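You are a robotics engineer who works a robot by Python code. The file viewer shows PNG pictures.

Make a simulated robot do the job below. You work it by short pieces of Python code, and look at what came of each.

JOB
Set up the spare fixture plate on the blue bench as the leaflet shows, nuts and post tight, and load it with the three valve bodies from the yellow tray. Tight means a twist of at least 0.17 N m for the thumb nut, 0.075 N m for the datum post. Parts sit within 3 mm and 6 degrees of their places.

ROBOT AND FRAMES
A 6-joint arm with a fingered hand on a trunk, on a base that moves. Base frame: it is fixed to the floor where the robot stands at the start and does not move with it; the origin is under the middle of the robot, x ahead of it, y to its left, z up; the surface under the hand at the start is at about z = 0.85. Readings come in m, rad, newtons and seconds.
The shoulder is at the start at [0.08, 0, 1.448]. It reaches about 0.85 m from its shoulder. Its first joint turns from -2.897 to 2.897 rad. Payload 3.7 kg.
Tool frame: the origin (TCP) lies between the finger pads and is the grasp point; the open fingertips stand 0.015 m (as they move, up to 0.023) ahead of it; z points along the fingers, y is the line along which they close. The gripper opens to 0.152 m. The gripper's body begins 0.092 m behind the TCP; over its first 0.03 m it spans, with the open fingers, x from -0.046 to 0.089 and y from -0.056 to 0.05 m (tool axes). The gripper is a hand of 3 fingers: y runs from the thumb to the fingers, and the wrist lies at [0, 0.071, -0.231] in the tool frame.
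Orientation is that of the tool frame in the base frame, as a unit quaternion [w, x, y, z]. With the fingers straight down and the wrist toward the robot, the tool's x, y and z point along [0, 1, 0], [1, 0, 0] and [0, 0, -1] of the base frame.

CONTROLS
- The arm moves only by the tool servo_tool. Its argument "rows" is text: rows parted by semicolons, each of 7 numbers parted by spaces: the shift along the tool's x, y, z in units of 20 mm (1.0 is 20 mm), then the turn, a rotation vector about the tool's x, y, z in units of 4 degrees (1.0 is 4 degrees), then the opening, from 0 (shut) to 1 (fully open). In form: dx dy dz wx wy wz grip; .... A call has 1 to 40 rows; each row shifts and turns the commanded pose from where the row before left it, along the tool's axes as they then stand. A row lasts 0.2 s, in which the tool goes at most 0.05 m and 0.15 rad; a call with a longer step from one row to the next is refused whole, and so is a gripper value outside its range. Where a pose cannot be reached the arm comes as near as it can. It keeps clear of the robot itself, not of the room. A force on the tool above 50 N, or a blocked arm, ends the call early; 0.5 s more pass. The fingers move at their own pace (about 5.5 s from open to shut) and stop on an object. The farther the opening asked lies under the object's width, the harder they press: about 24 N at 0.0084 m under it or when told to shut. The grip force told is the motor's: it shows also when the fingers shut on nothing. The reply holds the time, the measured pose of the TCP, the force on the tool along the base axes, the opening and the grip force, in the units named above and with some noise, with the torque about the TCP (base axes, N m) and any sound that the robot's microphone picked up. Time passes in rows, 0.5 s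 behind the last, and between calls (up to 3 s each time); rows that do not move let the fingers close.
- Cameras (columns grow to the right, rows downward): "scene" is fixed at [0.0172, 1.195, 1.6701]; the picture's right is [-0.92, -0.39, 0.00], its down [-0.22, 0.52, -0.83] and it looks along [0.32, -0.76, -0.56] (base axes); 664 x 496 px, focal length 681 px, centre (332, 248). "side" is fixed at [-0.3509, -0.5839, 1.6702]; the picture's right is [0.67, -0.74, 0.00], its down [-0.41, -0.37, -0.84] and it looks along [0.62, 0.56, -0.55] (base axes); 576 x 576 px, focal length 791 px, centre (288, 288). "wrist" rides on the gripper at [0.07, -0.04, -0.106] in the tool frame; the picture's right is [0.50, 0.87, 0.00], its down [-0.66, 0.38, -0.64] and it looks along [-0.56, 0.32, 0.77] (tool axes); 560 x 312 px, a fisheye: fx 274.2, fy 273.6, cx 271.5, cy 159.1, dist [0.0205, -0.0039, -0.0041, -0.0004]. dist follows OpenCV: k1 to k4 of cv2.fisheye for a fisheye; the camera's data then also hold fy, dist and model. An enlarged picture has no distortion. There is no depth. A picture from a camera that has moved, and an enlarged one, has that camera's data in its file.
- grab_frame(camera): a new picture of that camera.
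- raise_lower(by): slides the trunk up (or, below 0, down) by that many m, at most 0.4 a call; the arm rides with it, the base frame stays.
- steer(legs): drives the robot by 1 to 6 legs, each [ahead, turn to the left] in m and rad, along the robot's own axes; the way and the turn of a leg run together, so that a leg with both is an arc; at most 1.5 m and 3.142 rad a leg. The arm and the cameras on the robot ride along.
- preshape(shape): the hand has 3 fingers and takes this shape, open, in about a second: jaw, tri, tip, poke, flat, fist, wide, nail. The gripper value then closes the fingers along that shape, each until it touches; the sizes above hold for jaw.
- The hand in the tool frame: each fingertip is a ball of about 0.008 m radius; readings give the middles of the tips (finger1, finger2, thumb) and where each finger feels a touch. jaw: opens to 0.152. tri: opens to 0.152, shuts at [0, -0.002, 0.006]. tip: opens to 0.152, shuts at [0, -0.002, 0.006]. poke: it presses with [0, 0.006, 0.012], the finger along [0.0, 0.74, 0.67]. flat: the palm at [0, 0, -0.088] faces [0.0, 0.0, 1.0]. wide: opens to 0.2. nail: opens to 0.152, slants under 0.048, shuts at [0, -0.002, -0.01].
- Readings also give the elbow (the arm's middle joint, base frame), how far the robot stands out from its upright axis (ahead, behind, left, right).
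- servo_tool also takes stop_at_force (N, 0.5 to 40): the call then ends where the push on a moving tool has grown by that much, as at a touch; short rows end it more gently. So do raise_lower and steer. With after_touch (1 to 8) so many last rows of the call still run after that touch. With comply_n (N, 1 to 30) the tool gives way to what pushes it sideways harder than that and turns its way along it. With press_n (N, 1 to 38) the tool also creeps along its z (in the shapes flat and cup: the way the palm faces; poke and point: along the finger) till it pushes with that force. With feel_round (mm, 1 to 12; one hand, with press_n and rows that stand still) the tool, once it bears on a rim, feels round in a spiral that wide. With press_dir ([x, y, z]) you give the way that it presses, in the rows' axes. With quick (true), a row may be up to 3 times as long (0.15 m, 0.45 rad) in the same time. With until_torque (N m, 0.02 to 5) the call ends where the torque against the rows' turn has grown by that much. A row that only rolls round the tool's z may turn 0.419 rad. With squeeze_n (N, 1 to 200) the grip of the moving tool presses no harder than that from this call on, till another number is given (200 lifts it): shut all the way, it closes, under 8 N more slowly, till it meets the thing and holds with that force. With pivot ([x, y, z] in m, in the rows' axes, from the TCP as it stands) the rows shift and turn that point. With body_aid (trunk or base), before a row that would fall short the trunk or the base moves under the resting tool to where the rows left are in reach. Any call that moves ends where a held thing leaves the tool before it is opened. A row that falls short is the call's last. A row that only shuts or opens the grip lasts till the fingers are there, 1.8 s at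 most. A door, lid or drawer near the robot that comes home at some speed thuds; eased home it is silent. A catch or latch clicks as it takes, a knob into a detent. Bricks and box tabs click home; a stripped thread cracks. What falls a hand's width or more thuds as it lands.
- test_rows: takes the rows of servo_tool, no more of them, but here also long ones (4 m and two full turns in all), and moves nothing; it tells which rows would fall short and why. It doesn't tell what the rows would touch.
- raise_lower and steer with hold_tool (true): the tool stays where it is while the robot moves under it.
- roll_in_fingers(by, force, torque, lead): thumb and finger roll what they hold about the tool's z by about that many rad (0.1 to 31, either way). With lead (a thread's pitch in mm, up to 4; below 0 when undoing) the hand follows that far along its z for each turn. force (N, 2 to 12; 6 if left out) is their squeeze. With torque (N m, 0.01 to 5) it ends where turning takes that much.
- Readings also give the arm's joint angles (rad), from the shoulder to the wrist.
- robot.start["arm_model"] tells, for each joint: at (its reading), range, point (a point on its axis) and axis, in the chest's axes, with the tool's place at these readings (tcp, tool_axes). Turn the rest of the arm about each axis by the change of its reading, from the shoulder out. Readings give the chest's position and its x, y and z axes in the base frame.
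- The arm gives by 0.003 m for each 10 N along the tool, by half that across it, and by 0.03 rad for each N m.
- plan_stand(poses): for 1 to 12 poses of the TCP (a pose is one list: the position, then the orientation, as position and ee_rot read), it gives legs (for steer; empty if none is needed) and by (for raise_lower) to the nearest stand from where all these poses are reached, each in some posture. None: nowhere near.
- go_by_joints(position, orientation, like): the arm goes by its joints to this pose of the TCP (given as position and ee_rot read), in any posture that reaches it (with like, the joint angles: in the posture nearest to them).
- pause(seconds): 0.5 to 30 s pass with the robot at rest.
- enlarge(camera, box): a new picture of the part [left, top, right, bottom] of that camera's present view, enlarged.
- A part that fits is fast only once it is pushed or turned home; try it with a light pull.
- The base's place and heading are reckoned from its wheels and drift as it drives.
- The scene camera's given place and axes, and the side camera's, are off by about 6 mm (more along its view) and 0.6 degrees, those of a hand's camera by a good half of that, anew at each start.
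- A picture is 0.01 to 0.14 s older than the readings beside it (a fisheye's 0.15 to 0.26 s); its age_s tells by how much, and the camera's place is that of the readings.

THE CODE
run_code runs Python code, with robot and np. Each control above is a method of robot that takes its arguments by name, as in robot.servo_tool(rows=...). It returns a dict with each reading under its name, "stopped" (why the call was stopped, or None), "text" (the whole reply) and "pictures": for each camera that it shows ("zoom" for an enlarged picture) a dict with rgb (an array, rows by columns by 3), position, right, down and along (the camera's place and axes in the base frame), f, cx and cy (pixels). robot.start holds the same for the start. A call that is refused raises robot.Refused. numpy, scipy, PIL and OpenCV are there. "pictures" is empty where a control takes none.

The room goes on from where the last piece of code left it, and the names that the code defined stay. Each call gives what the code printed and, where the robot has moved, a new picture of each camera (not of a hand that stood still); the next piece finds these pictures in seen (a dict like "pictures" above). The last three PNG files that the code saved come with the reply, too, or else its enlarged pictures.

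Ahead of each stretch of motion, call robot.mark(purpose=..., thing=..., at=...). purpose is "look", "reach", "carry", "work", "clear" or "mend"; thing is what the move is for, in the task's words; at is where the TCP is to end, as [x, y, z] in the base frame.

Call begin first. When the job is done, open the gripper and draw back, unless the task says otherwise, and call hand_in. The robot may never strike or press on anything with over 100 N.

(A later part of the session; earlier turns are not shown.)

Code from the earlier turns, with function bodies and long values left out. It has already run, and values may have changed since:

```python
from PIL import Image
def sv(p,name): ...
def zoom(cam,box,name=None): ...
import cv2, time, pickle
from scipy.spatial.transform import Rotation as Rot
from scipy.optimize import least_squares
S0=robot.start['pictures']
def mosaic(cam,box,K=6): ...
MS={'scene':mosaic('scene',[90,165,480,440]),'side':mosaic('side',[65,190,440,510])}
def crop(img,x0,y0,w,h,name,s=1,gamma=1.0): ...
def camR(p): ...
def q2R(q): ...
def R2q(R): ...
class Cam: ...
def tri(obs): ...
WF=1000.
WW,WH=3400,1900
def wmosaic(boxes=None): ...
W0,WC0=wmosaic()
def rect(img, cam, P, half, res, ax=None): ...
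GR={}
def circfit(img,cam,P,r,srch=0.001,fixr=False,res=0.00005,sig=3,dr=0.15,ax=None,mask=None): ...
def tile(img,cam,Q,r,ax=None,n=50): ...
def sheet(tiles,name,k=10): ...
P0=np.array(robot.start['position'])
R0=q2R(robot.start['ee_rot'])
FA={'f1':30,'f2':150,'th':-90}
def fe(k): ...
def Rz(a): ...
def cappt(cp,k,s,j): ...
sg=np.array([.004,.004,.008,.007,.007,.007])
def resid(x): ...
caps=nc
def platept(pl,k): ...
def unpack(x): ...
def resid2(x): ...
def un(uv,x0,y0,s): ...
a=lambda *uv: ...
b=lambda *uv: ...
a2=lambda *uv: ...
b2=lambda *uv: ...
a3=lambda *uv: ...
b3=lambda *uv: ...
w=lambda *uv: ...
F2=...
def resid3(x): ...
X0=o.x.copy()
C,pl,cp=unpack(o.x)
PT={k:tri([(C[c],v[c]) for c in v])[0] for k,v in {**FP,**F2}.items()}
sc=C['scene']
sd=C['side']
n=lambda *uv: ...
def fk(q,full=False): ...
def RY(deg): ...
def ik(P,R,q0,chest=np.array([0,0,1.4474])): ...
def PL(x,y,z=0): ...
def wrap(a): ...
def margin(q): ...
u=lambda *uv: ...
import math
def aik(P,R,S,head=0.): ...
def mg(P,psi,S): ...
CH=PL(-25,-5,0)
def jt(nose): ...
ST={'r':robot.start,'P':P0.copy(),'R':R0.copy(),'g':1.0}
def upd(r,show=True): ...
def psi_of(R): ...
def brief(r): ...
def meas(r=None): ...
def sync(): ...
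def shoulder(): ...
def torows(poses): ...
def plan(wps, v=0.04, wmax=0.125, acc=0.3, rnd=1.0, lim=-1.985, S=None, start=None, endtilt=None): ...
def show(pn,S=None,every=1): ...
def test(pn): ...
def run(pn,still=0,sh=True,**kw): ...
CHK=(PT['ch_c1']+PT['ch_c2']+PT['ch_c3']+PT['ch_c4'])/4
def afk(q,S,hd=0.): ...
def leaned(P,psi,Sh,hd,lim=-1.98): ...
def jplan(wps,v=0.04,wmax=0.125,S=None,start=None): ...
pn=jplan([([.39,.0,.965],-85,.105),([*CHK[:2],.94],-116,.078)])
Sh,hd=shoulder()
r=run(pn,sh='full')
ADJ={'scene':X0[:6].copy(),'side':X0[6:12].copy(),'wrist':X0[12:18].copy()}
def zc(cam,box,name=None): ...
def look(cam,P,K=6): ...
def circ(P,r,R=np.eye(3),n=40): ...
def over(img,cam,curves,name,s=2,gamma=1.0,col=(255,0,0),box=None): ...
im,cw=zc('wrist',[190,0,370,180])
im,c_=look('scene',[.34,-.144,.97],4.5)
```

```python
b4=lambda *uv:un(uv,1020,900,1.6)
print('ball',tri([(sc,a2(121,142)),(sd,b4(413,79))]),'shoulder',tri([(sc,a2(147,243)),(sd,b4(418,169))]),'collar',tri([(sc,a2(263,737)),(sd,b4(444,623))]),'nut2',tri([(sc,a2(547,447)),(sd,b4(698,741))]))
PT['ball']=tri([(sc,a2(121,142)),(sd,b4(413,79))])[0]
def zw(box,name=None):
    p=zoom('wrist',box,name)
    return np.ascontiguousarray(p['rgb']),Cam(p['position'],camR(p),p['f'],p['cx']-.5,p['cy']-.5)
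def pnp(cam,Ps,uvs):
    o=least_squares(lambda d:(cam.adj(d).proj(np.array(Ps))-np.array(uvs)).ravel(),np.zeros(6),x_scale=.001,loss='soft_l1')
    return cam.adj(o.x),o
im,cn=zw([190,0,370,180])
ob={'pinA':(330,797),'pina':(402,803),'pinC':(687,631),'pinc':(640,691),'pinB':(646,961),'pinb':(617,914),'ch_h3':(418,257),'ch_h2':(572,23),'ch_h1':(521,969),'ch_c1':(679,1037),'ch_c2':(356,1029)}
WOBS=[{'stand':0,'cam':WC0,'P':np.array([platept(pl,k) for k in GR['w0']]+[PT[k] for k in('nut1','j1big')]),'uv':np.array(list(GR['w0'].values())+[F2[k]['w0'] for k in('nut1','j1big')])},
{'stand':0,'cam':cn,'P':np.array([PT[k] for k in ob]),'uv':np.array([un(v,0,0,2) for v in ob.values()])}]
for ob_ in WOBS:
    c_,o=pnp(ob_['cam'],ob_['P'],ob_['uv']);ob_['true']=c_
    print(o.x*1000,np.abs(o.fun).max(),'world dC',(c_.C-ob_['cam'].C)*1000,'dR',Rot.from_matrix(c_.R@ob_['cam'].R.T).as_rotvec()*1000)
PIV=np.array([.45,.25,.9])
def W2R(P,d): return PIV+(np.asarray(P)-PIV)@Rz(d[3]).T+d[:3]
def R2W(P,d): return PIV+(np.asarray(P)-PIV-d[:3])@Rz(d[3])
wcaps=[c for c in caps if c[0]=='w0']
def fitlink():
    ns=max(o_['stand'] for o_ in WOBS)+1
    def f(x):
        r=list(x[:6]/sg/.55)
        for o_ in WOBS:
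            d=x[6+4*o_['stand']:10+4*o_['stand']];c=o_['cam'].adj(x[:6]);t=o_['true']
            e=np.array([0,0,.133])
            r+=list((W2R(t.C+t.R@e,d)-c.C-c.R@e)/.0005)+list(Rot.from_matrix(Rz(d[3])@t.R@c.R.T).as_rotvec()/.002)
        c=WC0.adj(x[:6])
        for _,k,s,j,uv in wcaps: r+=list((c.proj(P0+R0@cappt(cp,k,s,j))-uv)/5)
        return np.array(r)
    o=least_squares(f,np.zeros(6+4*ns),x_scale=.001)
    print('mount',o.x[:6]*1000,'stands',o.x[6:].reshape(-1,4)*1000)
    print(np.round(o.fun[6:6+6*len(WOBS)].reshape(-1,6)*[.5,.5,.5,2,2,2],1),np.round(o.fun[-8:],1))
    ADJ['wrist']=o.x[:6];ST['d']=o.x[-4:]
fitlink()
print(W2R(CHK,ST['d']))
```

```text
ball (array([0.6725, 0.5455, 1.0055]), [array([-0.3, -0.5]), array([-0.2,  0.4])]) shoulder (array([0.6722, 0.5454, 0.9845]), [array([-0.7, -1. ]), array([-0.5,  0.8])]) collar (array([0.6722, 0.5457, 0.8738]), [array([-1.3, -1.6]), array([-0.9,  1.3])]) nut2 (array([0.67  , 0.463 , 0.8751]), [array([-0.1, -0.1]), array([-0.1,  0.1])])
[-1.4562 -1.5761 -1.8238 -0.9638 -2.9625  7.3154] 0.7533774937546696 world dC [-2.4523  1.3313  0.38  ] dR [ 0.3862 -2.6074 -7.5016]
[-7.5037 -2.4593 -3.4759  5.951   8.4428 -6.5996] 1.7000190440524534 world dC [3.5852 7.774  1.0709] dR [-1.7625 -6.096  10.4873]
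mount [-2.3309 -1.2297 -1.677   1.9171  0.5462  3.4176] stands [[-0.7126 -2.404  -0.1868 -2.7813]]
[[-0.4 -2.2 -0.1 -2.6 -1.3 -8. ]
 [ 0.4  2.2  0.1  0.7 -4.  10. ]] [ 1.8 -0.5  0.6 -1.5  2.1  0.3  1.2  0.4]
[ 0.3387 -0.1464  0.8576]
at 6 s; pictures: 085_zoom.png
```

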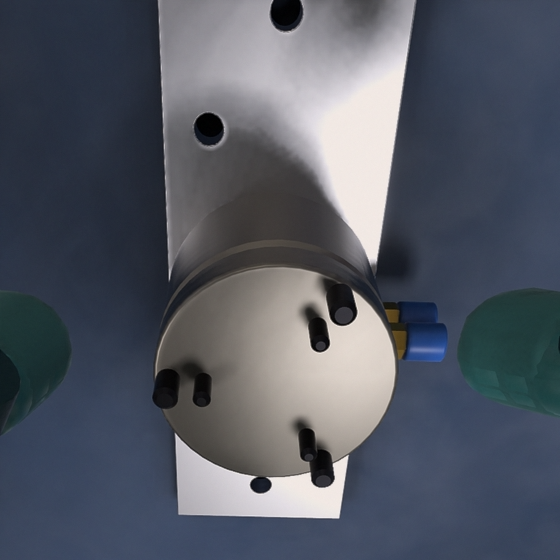

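```python
ADJ['wrist']=X0[12:18].copy()
ct=WC0.adj(ADJ['wrist']); MC=R0.T@(ct.C-P0); MR=R0.T@ct.R   # camera in the tool frame
print(MC,R0.T@(WC0.C-P0)); Pm,Rm=meas(); print(Rm.T@(cn.C-Pm),Rot.from_matrix((R0.T@WC0.R).T@(Rm.T@cn.R)).as_rotvec())
def tool_from(c): 
    R=c.R@MR.T; return c.C-R@MC,R
Pt,Rt=tool_from(WOBS[1]['true']);print(Pt,psi_of(Rt),np.degrees(Rt[:2,2]),'reading',Pm,psi_of(Rm))
Sh,hd=shoulder();print('fk',afk(ST['r']['joint angles'],Sh,hd)[0],psi_of(afk(ST['r']['joint angles'],Sh,hd)[1]))
def tcam(c): return Cam(MC,MR,c.f,c.cx,c.cy)
g=lambda im:cv2.cvtColor(np.ascontiguousarray(im),cv2.COLOR_RGB2GRAY).astype(np.float32)
now=robot.grab_frame(camera='side')['pictures']['side']['rgb']
print('column shift',cv2.phaseCorrelate(g(S0['side']['rgb'])[500:576,20:140],g(now)[500:576,20:140]))
now=robot.grab_frame(camera='scene')['pictures']['scene']['rgb']
print('base shift',cv2.phaseCorrelate(g(S0['scene']['rgb'])[380:496,410:640],g(now)[380:496,410:640]))
im,c_=look('scene',[.34,-.144,.97],4.5)
cv=[]
for (P_,R_) in [(Pt,Rt)]:
    for k in FA:
        e,t=fe(k)
        for s in(1,-1): cv.append(P_+R_@cappt(cp,k,s,1))
    for ft in ST['r']['fingertips']: cv.append(circ(P_+R_@ft,.008,c_.R))
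over(im,c_,cv,'z1.png',2,0.7)
im,c_=look('side',[.34,-.144,.94],4.5)
over(im,c_,[x for x in cv if x.ndim==1]+[circ(Pt+Rt@ft,.008,c_.R) for ft in ST['r']['fingertips']],'z2.png',2,0.7)
```

```text
[ 0.0718 -0.044  -0.1046] [ 0.0704 -0.0416 -0.1043]
[ 0.0719 -0.0411 -0.1056] [ 0.0016 -0.0012  0.003 ]
[ 0.3428 -0.1408  0.9427] -115.1669794271153 [ 0.3493 -0.097 ] reading [ 0.3393 -0.1447  0.9414] -116.01500959577575
fk [ 0.3413 -0.1449  0.941 ] -115.95580506933653
column shift ((0.01581527737400279, 0.02581825359265366), 0.9878009744485219)
base shift ((-0.0023836782188340067, 0.0028959218061856973), 0.9936919093794293)
at 6 s; pictures: z1.png, z2.png
```

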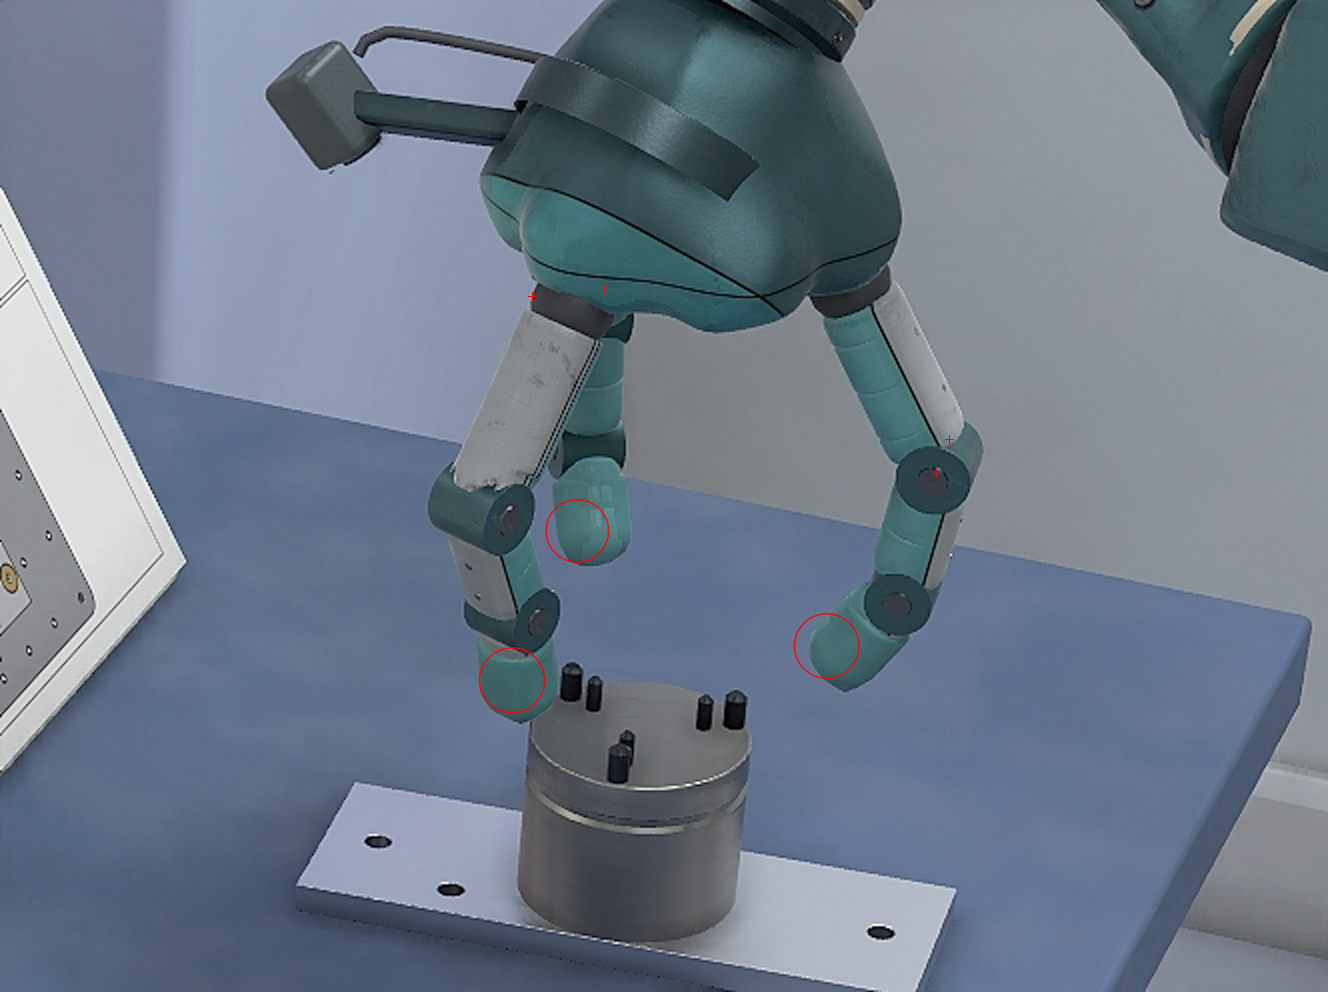

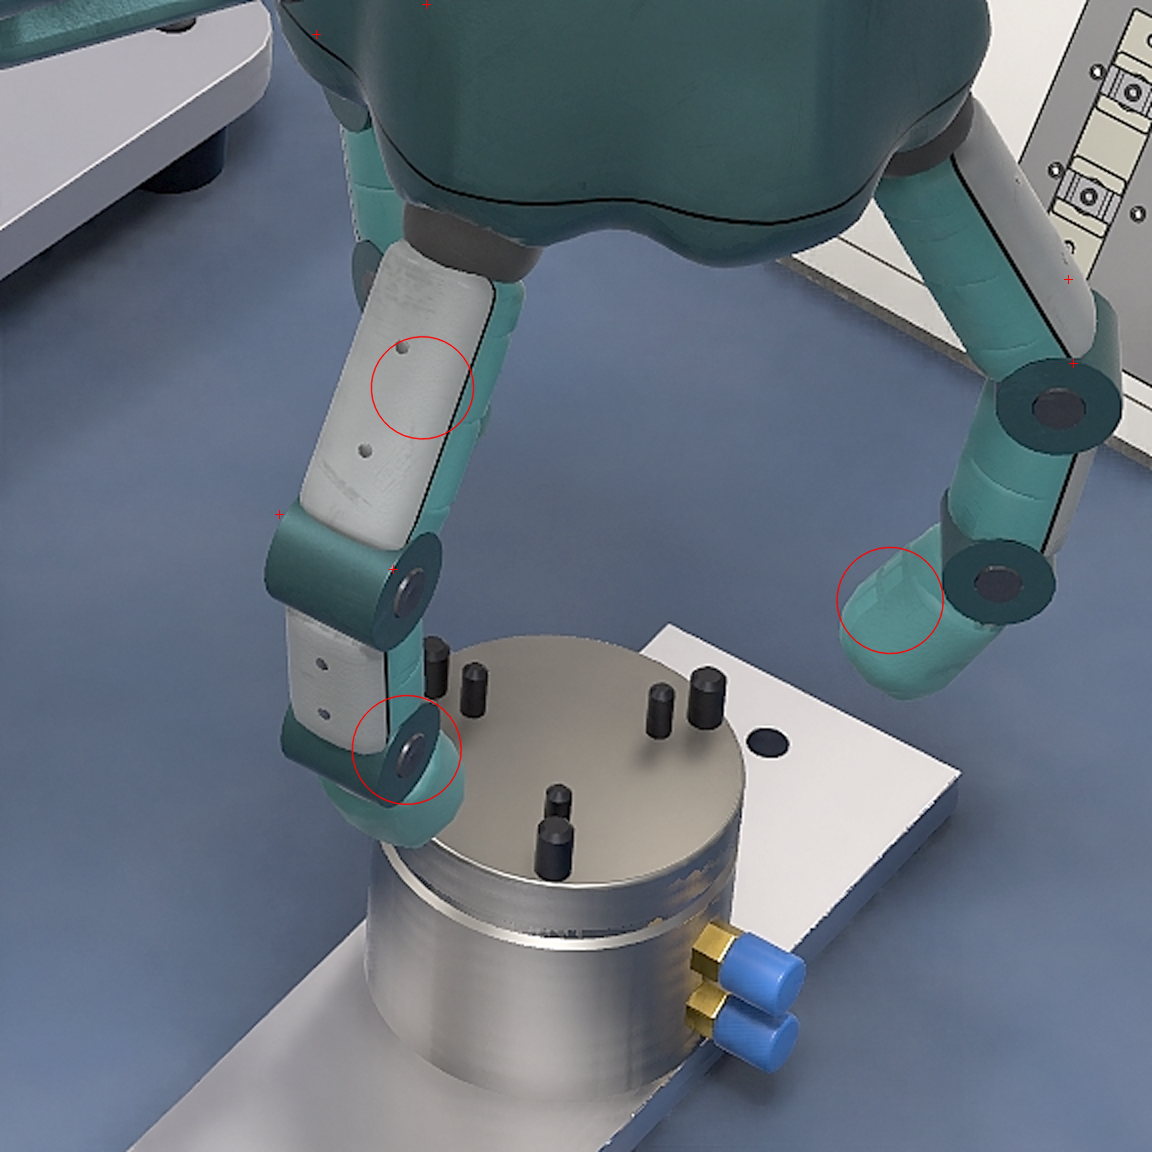

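```python
r=robot.grab_frame(camera='wrist');print(r['text']);print({k:v for k,v in r['pictures']['wrist'].items() if k!='rgb'})
print({k:v for k,v in seen['wrist'].items() if k!='rgb'})
print({k:{a:b for a,b in v.items() if a!='rgb'} for k,v in ST['r']['pictures'].items()})
r=robot.enlarge(camera='wrist',box=[190,0,370,180]);print(r['text'],r.keys())
im,c1=look('scene',[.34,-.144,.97],4.5);im,c2=look('side',[.34,-.144,.94],4.5)
hob=[(c1,'th',-1,1,(509,520)),(c1,'th',-1,0,(538,621)),(c1,'f2',1,1,(932,481)),(c1,'f2',1,0,(897,605)),(c2,'f2',-1,1,(410,593)),(c2,'f2',-1,0,(411,756)),(c2,'f1',1,1,(1058,408)),(c2,'f1',1,0,(998,583))]
def f(x):
    R=Rot.from_rotvec(x[3:6]).as_matrix()@Rm;P=Pm+x[:3];c=np.array([x[6],cp[1],x[7],x[8],cp[4],cp[5]])
    return np.r_[np.concatenate([cm.proj(P+R@cappt(c,k,s,j))-un(uv,0,0,2) for cm,k,s,j,uv in hob]),x[3:6]/.004]
o=least_squares(f,np.r_[np.zeros(6),.06,-.015,.069],x_scale=.001);print(o.x*1000,o.fun)
```

```text
taken
{'position': array([ 0.4222, -0.1391,  1.0468]), 'right': array([ 0.0702, -0.9975, -0.0006]), 'down': array([-0.7617, -0.054 ,  0.6456]), 'along': array([-0.6441, -0.0449, -0.7636]), 'f': 274.2, 'cx': 271.5, 'cy': 159.1, 'fy': 273.6, 'dist': array([ 0.0205, -0.0039, -0.0041, -0.0004]), 'model': 'fisheye', 'age_s': 0.262}
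{'position': array([ 0.4222, -0.1391,  1.0468]), 'right': array([ 0.0702, -0.9975, -0.0006]), 'down': array([-0.7617, -0.054 ,  0.6456]), 'along': array([-0.6441, -0.0449, -0.7636]), 'f': 274.2, 'cx': 271.5, 'cy': 159.1, 'fy': 273.6, 'dist': array([ 0.0205, -0.0039, -0.0041, -0.0004]), 'model': 'fisheye', 'age_s': 0.262}
{}
2.66 times; it has an f, cx and cy of its own dict_keys(['stopped', 'text', '2.66 times; it has an f, cx and cy of its own', 'pictures'])
[ -0.2219  -1.0055  -1.8561  -1.26    -5.3796  -6.9662  59.9106 -16.1607  65.7694] [ 5.1927 -1.8046 -7.2064  6.592   2.3908 -1.1333  0.5256 -2.888  -0.2695  1.072   2.1178 -2.5792  0.2955  1.5032 -1.6026 -0.4717 -0.315  -1.3449
 -1.7416]
at 6 s; pictures: 091_zoom.png, 092_zoom.png, 093_zoom.png
```

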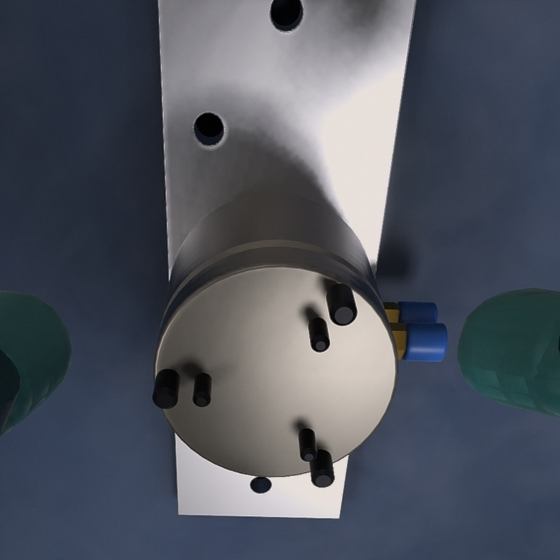

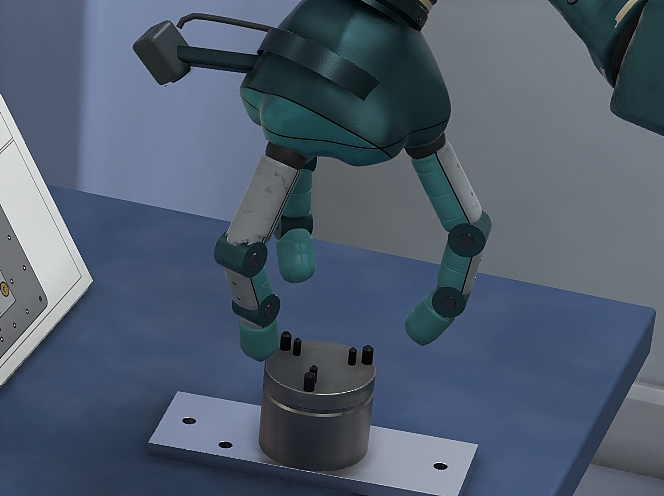

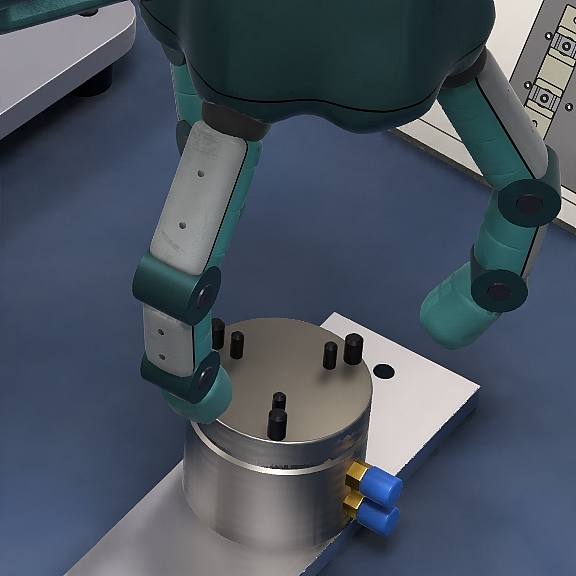

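```python
WOBS.pop()
def grip(op,still=0,**kw):
    pn={'poses':[(ST['P'],ST['R'],op/.152)],'psi':ST['psi'],'tl':[0]}
    return run(pn,still=still,**kw)
pn=plan([([CHK[0]+.001,CHK[1]+.001,.892],-116,.068)],v=0.012)
r=run(pn)
r=grip(0.0,still=2,sh='full')
im,cw=zc('wrist',[170,0,390,220]);over(im,cw,[PT[k] for k in PT if k.startswith('pin')]+[circ(PT[k],.00345) for k in('ch_h1','ch_h2','ch_h3')],'z1.png',2,0.7)
im,c_=look('side',[.34,-.144,.88],5);over(im,c_,[PT[k] for k in PT if k.startswith(('pin','ch_c'))]+[circ(PT[k],.00345) for k in('ch_h1','ch_h2')],'z2.png',2,0.7)
```

```text
t: 8.1 | position: [0.3424, -0.1432, 0.8928] | wrist_force: [0.0, 0.0, 0.0] | torque: [-0.02, 0.02, -0.02] | grip_width: 0.0675 | grip_force: 0.1 | fingertips: [[0.0367, 0.0205, 0.0066], [-0.0357, 0.0213, 0.0052], [-0.0002, -0.0432, 0.006]] | joint angles: [0.726, 0.035, 0.0, 1.614, 0.686, -1.808, 1.408] | joints allow a turn about the tool's z of: [1.396, -0.349] | chest position: [0.0001, 0.0, 1.4778] | psi -115.88 tilt [-0.16 -0.2 ]
t: 9.6
position: [0.3424, -0.1433, 0.8924]
ee_rot: [0.002, 0.975, -0.224, -0.001]
wrist_force: [-0.3, -0.7, -0.3]
mean force: [-0.09, -0.01, 0.03]
torque: [0.0, 0.03, 0.03]
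grip_width: 0.0502
grip_force: 23.9
shape: tip
fingertips: [[0.0285, 0.0174, 0.0054], [-0.0297, 0.0163, 0.0055], [-0.0004, -0.032, 0.0048]]
touch: [[0.0237, 0.0138, 0.0062], [-0.0249, 0.0152, 0.0061], [-0.0002, -0.0269, 0.0054]]
joint angles: [0.726, 0.035, 0.0, 1.614, 0.686, -1.808, 1.407]
elbow: [0.1129, -0.0295, 1.1402]
joints allow a turn about the tool's z of: [1.396, -0.349]
trunk travel left (down, up): [-0.839, 0.001]
robot x, y, heading: [-0.0028, -0.0005, -0.003]
stands out: [0.452, 0.268, 0.304, 0.304]
chest position: [0.0003, -0.0001, 1.4777]
chest axes: [[1.0, 0.0, -0.0001], [0.0, 1.0, 0.0001], [0.0001, -0.0001, 1.0]]
at 10 s; pictures: scene, wrist, side, z1.png, z2.png
```

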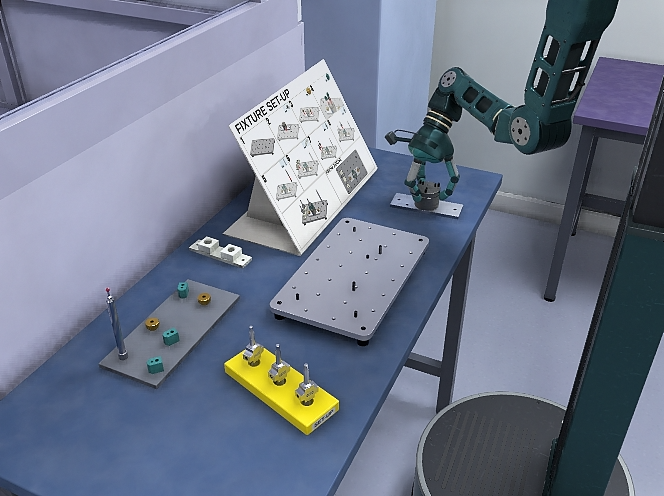

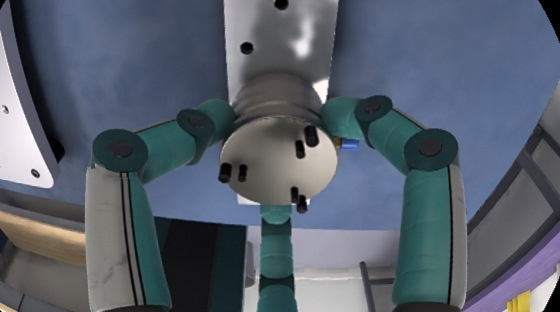

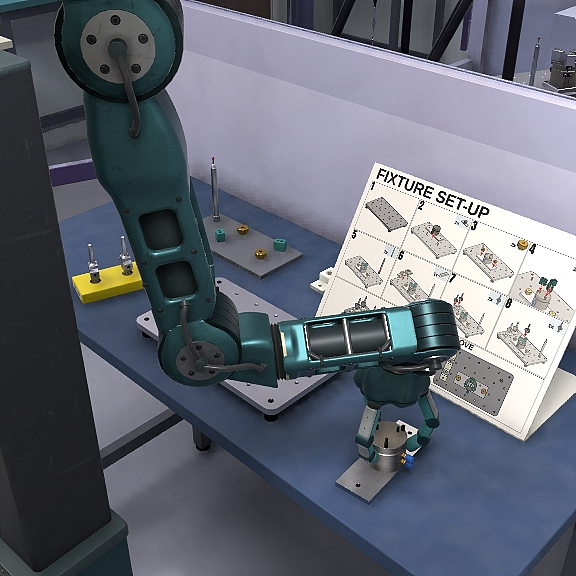

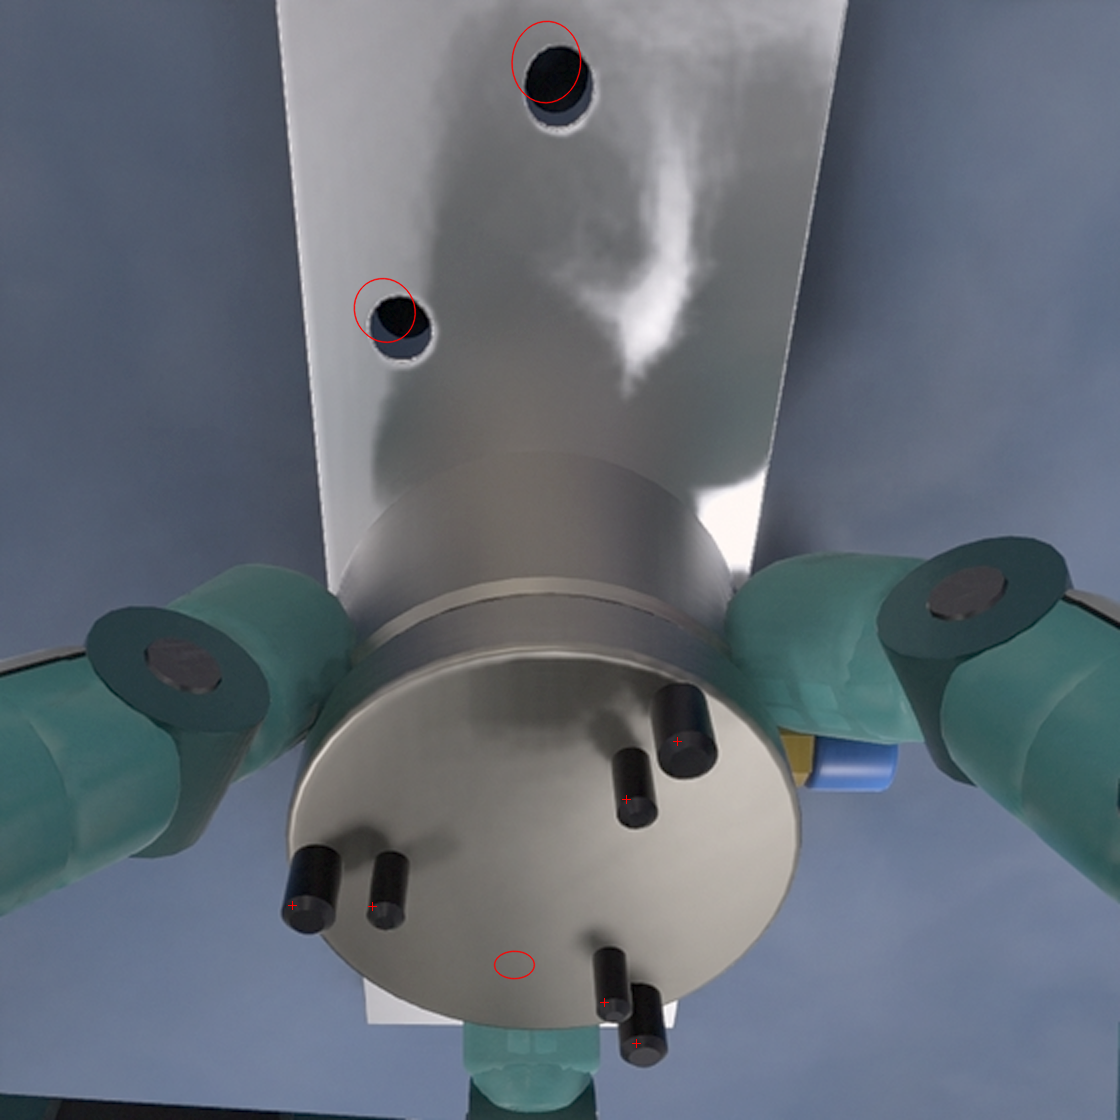

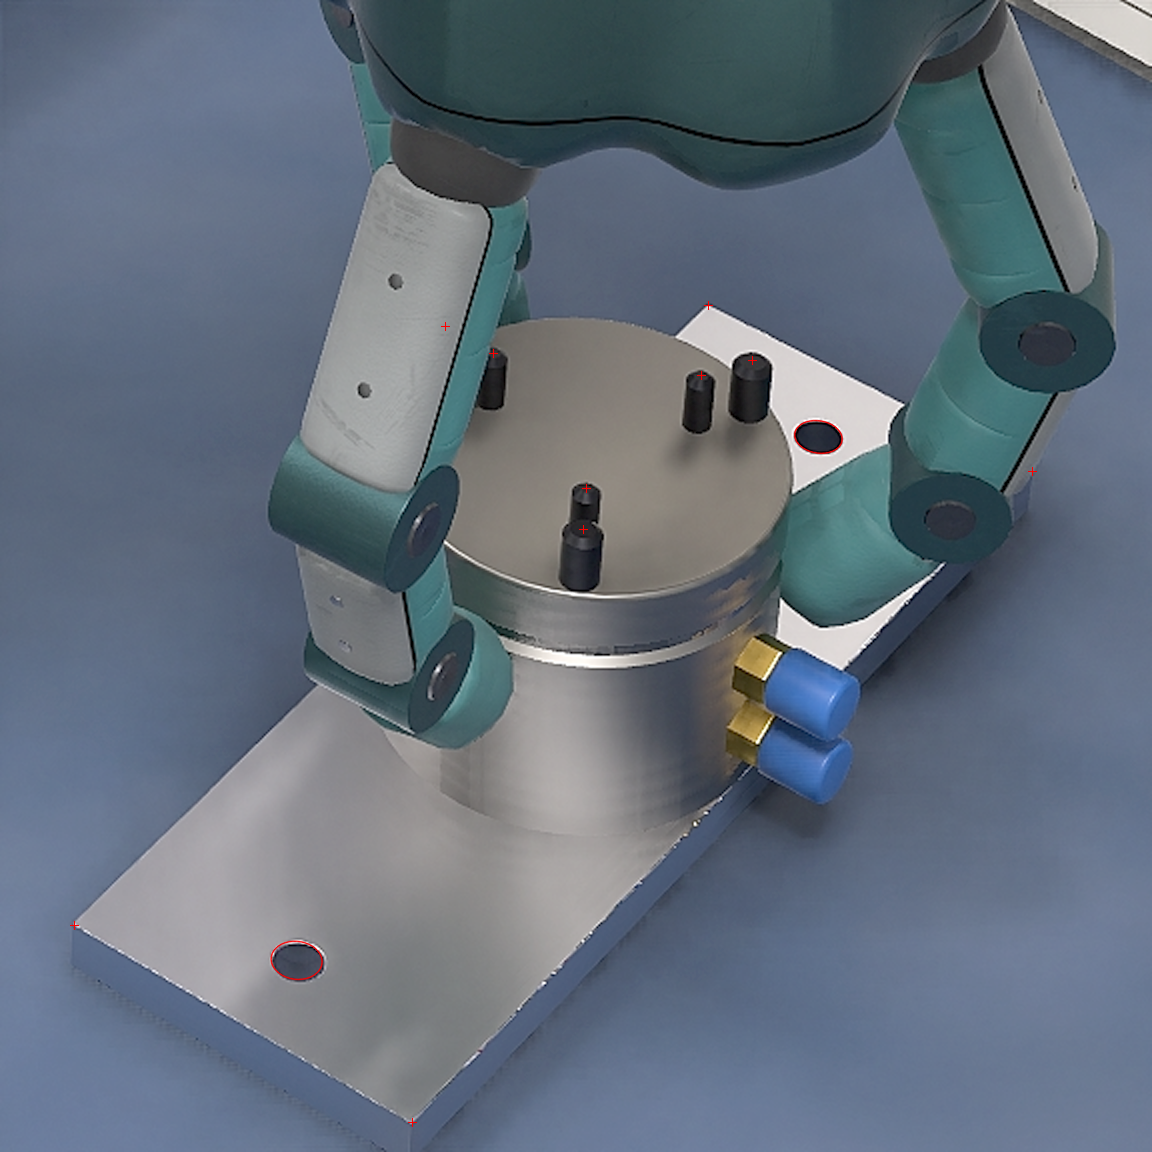

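```python
im,cn=zw([170,0,390,220])
ob={'pinA':(309,919),'pina':(385,919),'pinC':(688,758),'pinc':(636,816),'pinB':(644,1055),'pinb':(614,1013),'ch_h3':(400,328),'ch_h2':(559,87),'ch_c1':(674,1028),'ch_c2':(367,1023)}
def addobs(cn,P,uv,stand):
    c_,o=pnp(cn,P,uv);WOBS.append({'stand':stand,'cam':cn,'P':np.array(P),'uv':np.array(uv),'true':c_,'read':meas(),'cmd':(ST['P'],ST['R'])})
    Pt,Rt=tool_from(c_);Pm,Rm=meas()
    print('pnp max',np.abs(o.fun).max().round(1),'true',Pt,'psi %.2f'%psi_of(Rt),'tilt',np.degrees(Rt[:2,2]).round(2),'true-read',(Pt-Pm)*1000,'%.2f'%(psi_of(Rt)-psi_of(Rm)),'true-cmd',(Pt-ST['P'])*1000)
    return c_
cT=addobs(cn,[PT[k] for k in ob],[un(v,0,0,2) for v in ob.values()],0)
Pt,Rt=tool_from(cT);print('chuck axis in tool',Rt.T@(np.r_[CHK[:2],.886]-Pt))
ft=np.array(ST['r']['fingertips']);print(least_squares(lambda x:np.linalg.norm(ft[:,:2]-x[:2],axis=1)-x[2],[0,0,.03]).x)
robot.mark(purpose='carry',thing='chuck',at=[float(CH[0]),float(CH[1]),0.924])
pn=plan([(ST['P']+[0,0,.025],-116,None,0.008),([.345,-.13,.968],-126,None,0.018),([.365,.05,.97],-152,None,0.03)])
show(pn,every=2)
r=run(pn,still=1,sh='full')
```

```text
pnp max 1.9 true [ 0.3414 -0.1431  0.8929] psi -115.95 tilt [ 0.13 -0.12] true-read [-0.9825  0.2486  0.4818] -0.07 true-cmd [-0.0625  0.2473  0.8818]
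chuck axis in tool [-0.0003  0.0015  0.0069]
[-0.0003  0.0011  0.0331]
0 [ 0.3415 -0.1433  0.8931] psi -116 tilt 0.0 g 0.000 w 0.00 (array([ 0.73,  0.03,  0.  ,  1.62,  0.69, -1.81,  1.41]), 0.31)
2 [ 0.3415 -0.1433  0.9069] psi -116 tilt 0.0 g 0.000 w 0.00 (array([ 0.73,  0.03,  0.  ,  1.67,  0.7 , -1.85,  1.44]), 0.31)
4 [ 0.3422 -0.1406  0.9274] psi -118 tilt 0.0 g 0.000 w 0.03 (array([ 0.73,  0.02,  0.  ,  1.76,  0.72, -1.88,  1.53]), 0.31)
6 [ 0.3444 -0.1319  0.9596] psi -124 tilt 0.0 g 0.000 w 0.06 (array([ 0.7 ,  0.  ,  0.  ,  1.91,  0.74, -1.89,  1.72]), 0.29)
8 [ 0.3496 -0.0887  0.9685] psi -132 tilt 0.0 g 0.000 w 0.07 (array([ 0.57, -0.08,  0.  ,  2.03,  0.7 , -1.76,  1.94]), 0.26)
10 [ 0.3558 -0.0332  0.9691] psi -140 tilt 0.0 g 0.000 w 0.07 (array([ 0.34, -0.16,  0.  ,  2.11,  0.59, -1.55,  2.21]), 0.23)
12 [0.3619 0.0223 0.9697] psi -148 tilt 0.0 g 0.000 w 0.07 (array([ 0.07, -0.2 ,  0.  ,  2.15,  0.4 , -1.37,  2.55]), 0.22)
14 [0.365 0.05  0.97 ] psi -152 tilt 0.0 g 0.000 w 0.01 (array([-0.08, -0.2 ,  0.  ,  2.15,  0.27, -1.3 ,  2.74]), 0.22)
t: 13.3
position: [0.3664, 0.0513, 0.9708]
ee_rot: [0.0, 0.858, -0.513, -0.002]
wrist_force: [-0.2, -0.6, -8.8]
torque: [-0.03, 0.0, 0.03]
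grip_width: 0.0503
grip_force: 23.7
shape: tip
fingertips: [[0.0289, 0.0165, 0.0056], [-0.0297, 0.0163, 0.0055], [-0.0004, -0.032, 0.0048]]
touch: [[0.0237, 0.0144, 0.0061], [-0.0252, 0.0152, 0.0065], [-0.0003, -0.0271, 0.0051]]
joint angles: [-0.077, -0.194, 0.0, 2.147, 0.276, -1.311, 2.742]
elbow: [0.0508, -0.0026, 1.1389]
joints allow a turn about the tool's z of: [0.175, -1.222]
trunk travel left (down, up): [-0.839, 0.001]
robot x, y, heading: [-0.0028, -0.0005, -0.003]
stands out: [0.462, 0.268, 0.304, 0.304]
chest position: [0.0009, 0.0001, 1.4777]
chest axes: [[1.0, 0.0, -0.0006], [0.0, 1.0, -0.0001], [0.0006, 0.0001, 1.0]]
at 13 s; pictures: scene, wrist, side, 099_zoom.png
```

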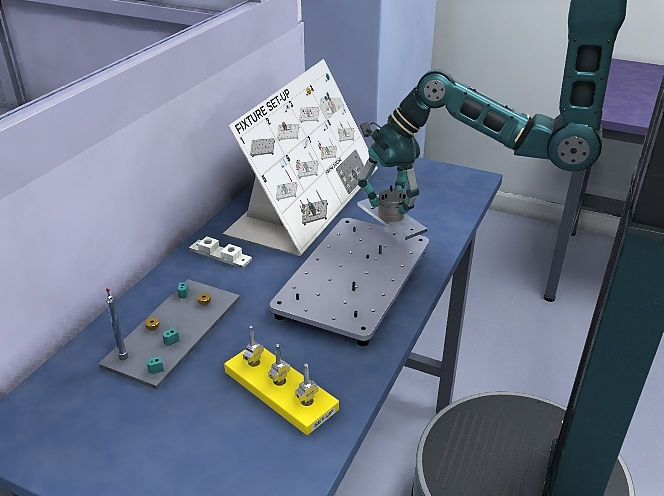

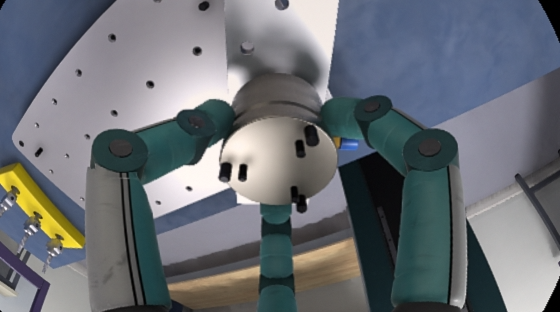

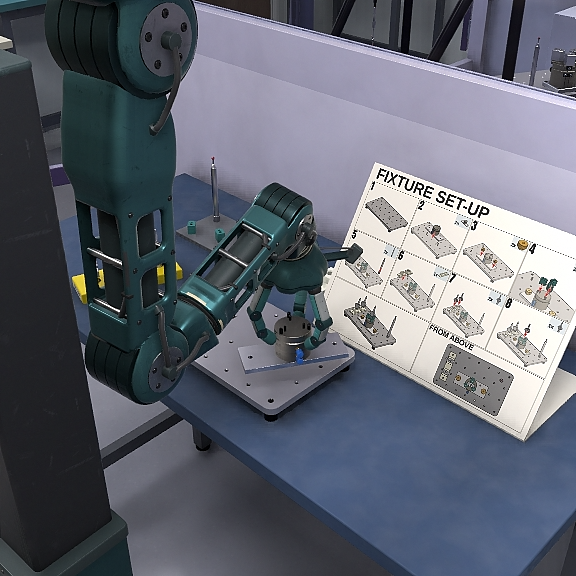

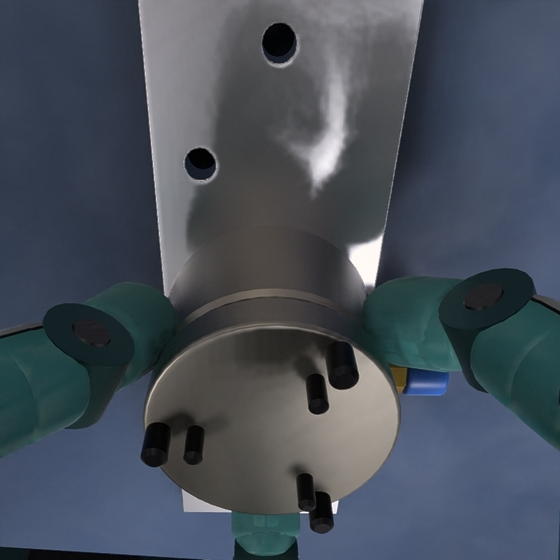

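```python
def simdrive(legs,s=(0,0,0),n=6):
    x,y,h=s;out=[]
    for a_,t in legs:
        for i in range(n*10):
            x+=a_/n/10*math.cos(h+t/n/20);y+=a_/n/10*math.sin(h+t/n/20);h+=t/n/10
            if i%10==9: out.append((x,y,h))
    return out
def endsh(legs,s=(0,0,0)):
    x,y,h=simdrive(legs,s)[-1];return np.array([x+.08*math.cos(h),y+.08*math.sin(h)])
mk=lambda x:[[0.04,x[0]],[x[1],0],[0.04,0.26-x[0]]]
o=least_squares(lambda x:endsh(mk(x))-[.175,.39],[1.36,.3]);legs=mk(o.x);print(legs)
ok=True
for x,y,h in simdrive(legs,n=4):
    s=aik(ST['P'],ST['R'],np.array([x+.08*math.cos(h),y+.08*math.sin(h),1.4777]),h);print(np.round([x,y,h],2),np.round(s[0],2),round(s[1],2));ok&=margin(s[0])>0.05
if ok: r=upd(robot.steer(legs=[[float(v) for v in legs[0]]],hold_tool=True),'full')
```

```text
[[0.04, np.float64(1.4300511598126813)], [np.float64(0.3203108226973565), 0], [0.04, np.float64(-1.1700511598126813)]]
[0.01 0.   0.36] [ 0.42 -0.21  0.    2.16  0.35 -1.34  2.62] 0.22
[0.02 0.01 0.72] [ 0.9  -0.18  0.    2.14  0.42 -1.39  2.51] 0.23
[0.02 0.01 1.07] [ 1.35 -0.12  0.    2.08  0.47 -1.43  2.44] 0.25
[0.03 0.02 1.43] [ 1.75 -0.04  0.    1.99  0.49 -1.44  2.4 ] 0.28
[0.04 0.1  1.43] [ 2.01  0.03  0.    1.91  0.6  -1.56  2.19] 0.3
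[0.05 0.18 1.43] [ 2.22  0.15  0.    1.76  0.67 -1.66  2.01] 0.34
[0.06 0.26 1.43] [ 2.38  0.31  0.    1.54  0.7  -1.7   1.85] 0.4
[0.07 0.34 1.43] [ 2.5   0.5   0.    1.22  0.7  -1.68  1.68] 0.46
[0.08 0.35 1.14] [ 2.26  0.47  0.    1.27  0.71 -1.73  1.65] 0.45
[0.08 0.36 0.85] [ 2.02  0.43  0.    1.35  0.71 -1.79  1.64] 0.44
[0.09 0.37 0.55] [ 1.77  0.37  0.    1.45  0.72 -1.84  1.63] 0.42
[0.1  0.37 0.26] [ 1.5   0.3   0.    1.56  0.73 -1.89  1.64] 0.39
t: 25.7
position: [0.367, 0.0384, 0.9704]
ee_rot: [0.001, 0.849, -0.529, -0.002]
wrist_force: [1.2, 0.7, -9.1]
torque: [0.04, -0.02, 0.03]
grip_width: 0.0508
grip_force: 24.1
shape: tip
fingertips: [[0.0289, 0.0165, 0.0056], [-0.029, 0.0176, 0.0066], [-0.0004, -0.032, 0.0048]]
touch: [[0.0237, 0.0133, 0.0059], [-0.0249, 0.0141, 0.0058], [-0.0004, -0.0278, 0.0052]]
joint angles: [1.742, -0.037, 0.0, 1.991, 0.485, -1.447, 2.402]
elbow: [0.0639, 0.0931, 1.1321]
trunk travel left (down, up): [-0.839, 0.001]
robot x, y, heading: [0.0248, 0.0212, 1.391]
stands out: [0.268, 0.268, 0.304, 0.434]
chest position: [0.0283, 0.0236, 1.4788]
chest axes: [[0.1773, 0.9842, -0.0001], [-0.9842, 0.1773, 0.0008], [0.0008, -0.0001, 1.0]]
at 26 s; pictures: scene, wrist, side
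```

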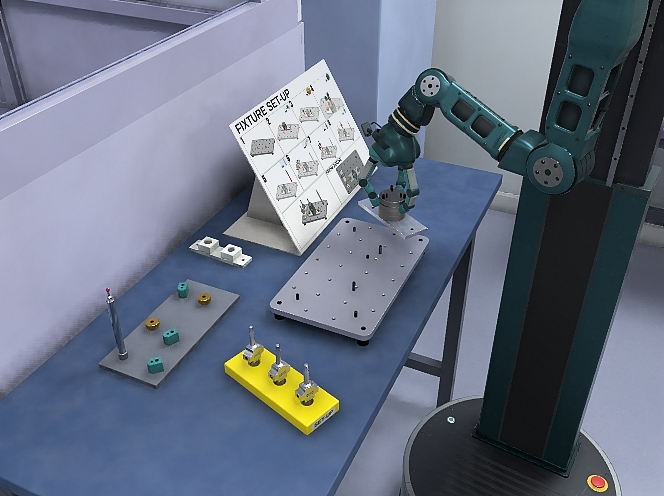

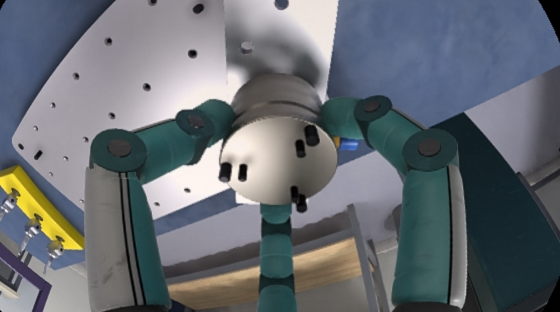

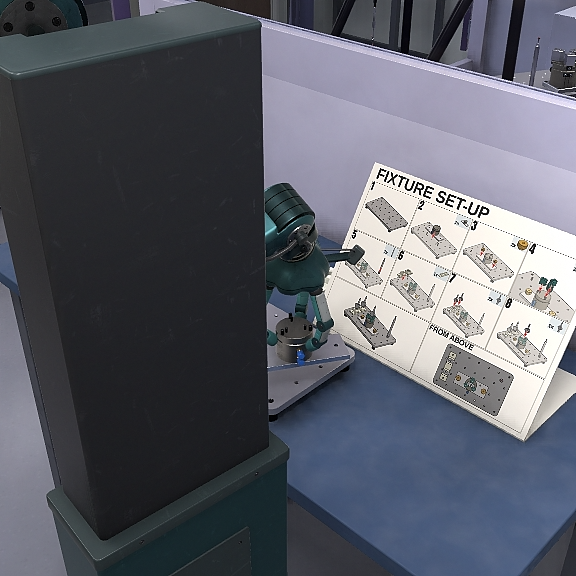

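```python
r=upd(robot.steer(legs=[[float(v) for v in l] for l in legs[1:]],hold_tool=True),'full')
```

```text
t: 30.4
position: [0.3649, 0.0347, 0.9707]
ee_rot: [0.001, 0.848, -0.53, -0.001]
wrist_force: [0.2, 0.0, -10.0]
torque: [-0.02, 0.01, 0.01]
grip_width: 0.0508
grip_force: 23.9
shape: tip
fingertips: [[0.0281, 0.0157, 0.0058], [-0.029, 0.0176, 0.0066], [-0.0004, -0.032, 0.0048]]
touch: [[0.024, 0.0131, 0.0056], [-0.0254, 0.0143, 0.0062], [0.0004, -0.0266, 0.0048]]
joint angles: [2.251, 0.173, 0.0, 1.733, 0.674, -1.672, 1.979]
elbow: [0.1345, 0.2015, 1.148]
trunk travel left (down, up): [-0.839, 0.001]
robot x, y, heading: [0.0574, 0.1899, 1.387]
stands out: [0.268, 0.268, 0.304, 0.434]
chest position: [0.0588, 0.19, 1.479]
chest axes: [[0.1798, 0.9837, 0.0002], [-0.9837, 0.1798, 0.0008], [0.0007, -0.0004, 1.0]]
cut short: leg 1
at 30 s; pictures: scene, wrist, side
```

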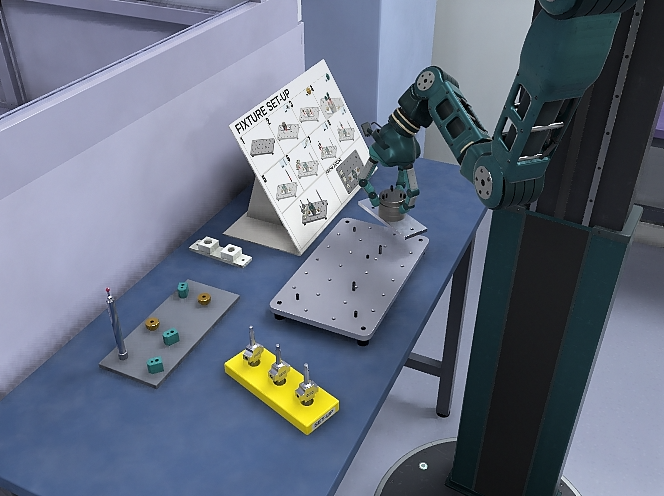

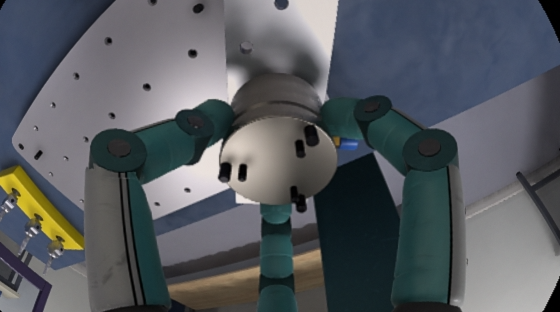

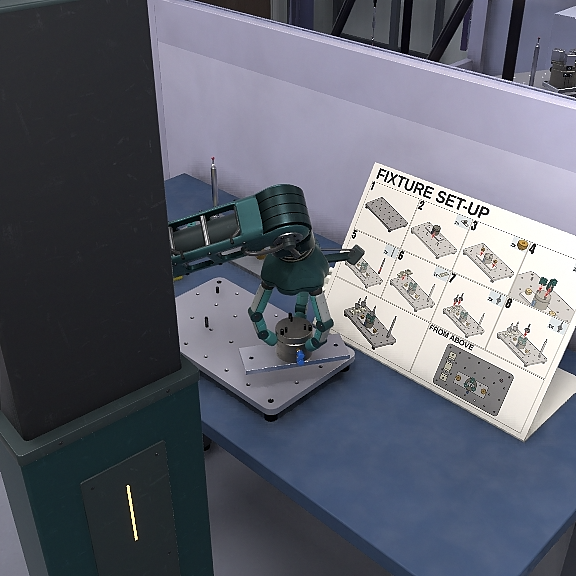

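```python
print(ST['r']['stopped'],[k for k in ST['r']])
HK=[(i,j) for i in range(7) for j in range(4) if not(i in(0,6) and j in(0,3))]
def wpose(P,R,c): return Cam(P+R@MC,R@MR,c.f,c.cx,c.cy)
def wm(boxes):
    out=np.zeros((WH,WW,3),np.uint8)
    for b in boxes:
        p=zoom('wrist',b); s=WF/p['f']
        M=np.array([[s,0,(0.5-p['cx'])*s+WW/2],[0,s,(0.5-p['cy'])*s+WH/2]])
        w_=cv2.warpAffine(p['rgb'],M,(WW,WH),flags=cv2.INTER_CUBIC,borderMode=cv2.BORDER_REPLICATE)
        m=cv2.warpAffine(np.ones(p['rgb'].shape[:2],np.uint8),M,(WW,WH),flags=cv2.INTER_NEAREST)
        out[m>0]=w_[m>0]
    return out,Cam(p['position'],camR(p),WF,WW/2,WH/2)
im,cn=wm([[40,0,240,200],[200,0,380,180]])
cg=wpose(ST['P'],ST['R'],cn)
over(im,cg,[circ(platept(pl,k),.0038) for k in HK],'z1.png',.6,box=(0,0,2300,1300))
print(ST['r']['text'])
```

```text
None ['stopped', 'text', 't', 'position', 'ee_rot', 'wrist_force', 'torque', 'grip_width', 'grip_force', 'shape', 'fingertips', 'touch', 'joint angles', 'elbow', 'trunk travel left (down, up)', 'robot x, y, heading', 'stands out', 'chest position', 'chest axes', 'cut short', 'pictures']
t: 30.4
position: [0.3649, 0.0347, 0.9707]
ee_rot: [0.001, 0.848, -0.53, -0.001]
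wrist_force: [0.2, 0.0, -10.0]
torque: [-0.02, 0.01, 0.01]
grip_width: 0.0508
grip_force: 23.9
shape: tip
fingertips: [[0.0281, 0.0157, 0.0058], [-0.029, 0.0176, 0.0066], [-0.0004, -0.032, 0.0048]]
touch: [[0.024, 0.0131, 0.0056], [-0.0254, 0.0143, 0.0062], [0.0004, -0.0266, 0.0048]]
joint angles: [2.251, 0.173, 0.0, 1.733, 0.674, -1.672, 1.979]
elbow: [0.1345, 0.2015, 1.148]
trunk travel left (down, up): [-0.839, 0.001]
robot x, y, heading: [0.0574, 0.1899, 1.387]
stands out: [0.268, 0.268, 0.304, 0.434]
chest position: [0.0588, 0.19, 1.479]
chest axes: [[0.1798, 0.9837, 0.0002], [-0.9837, 0.1798, 0.0008], [0.0007, -0.0004, 1.0]]
cut short: leg 1
at 30 s; pictures: z1.png
```

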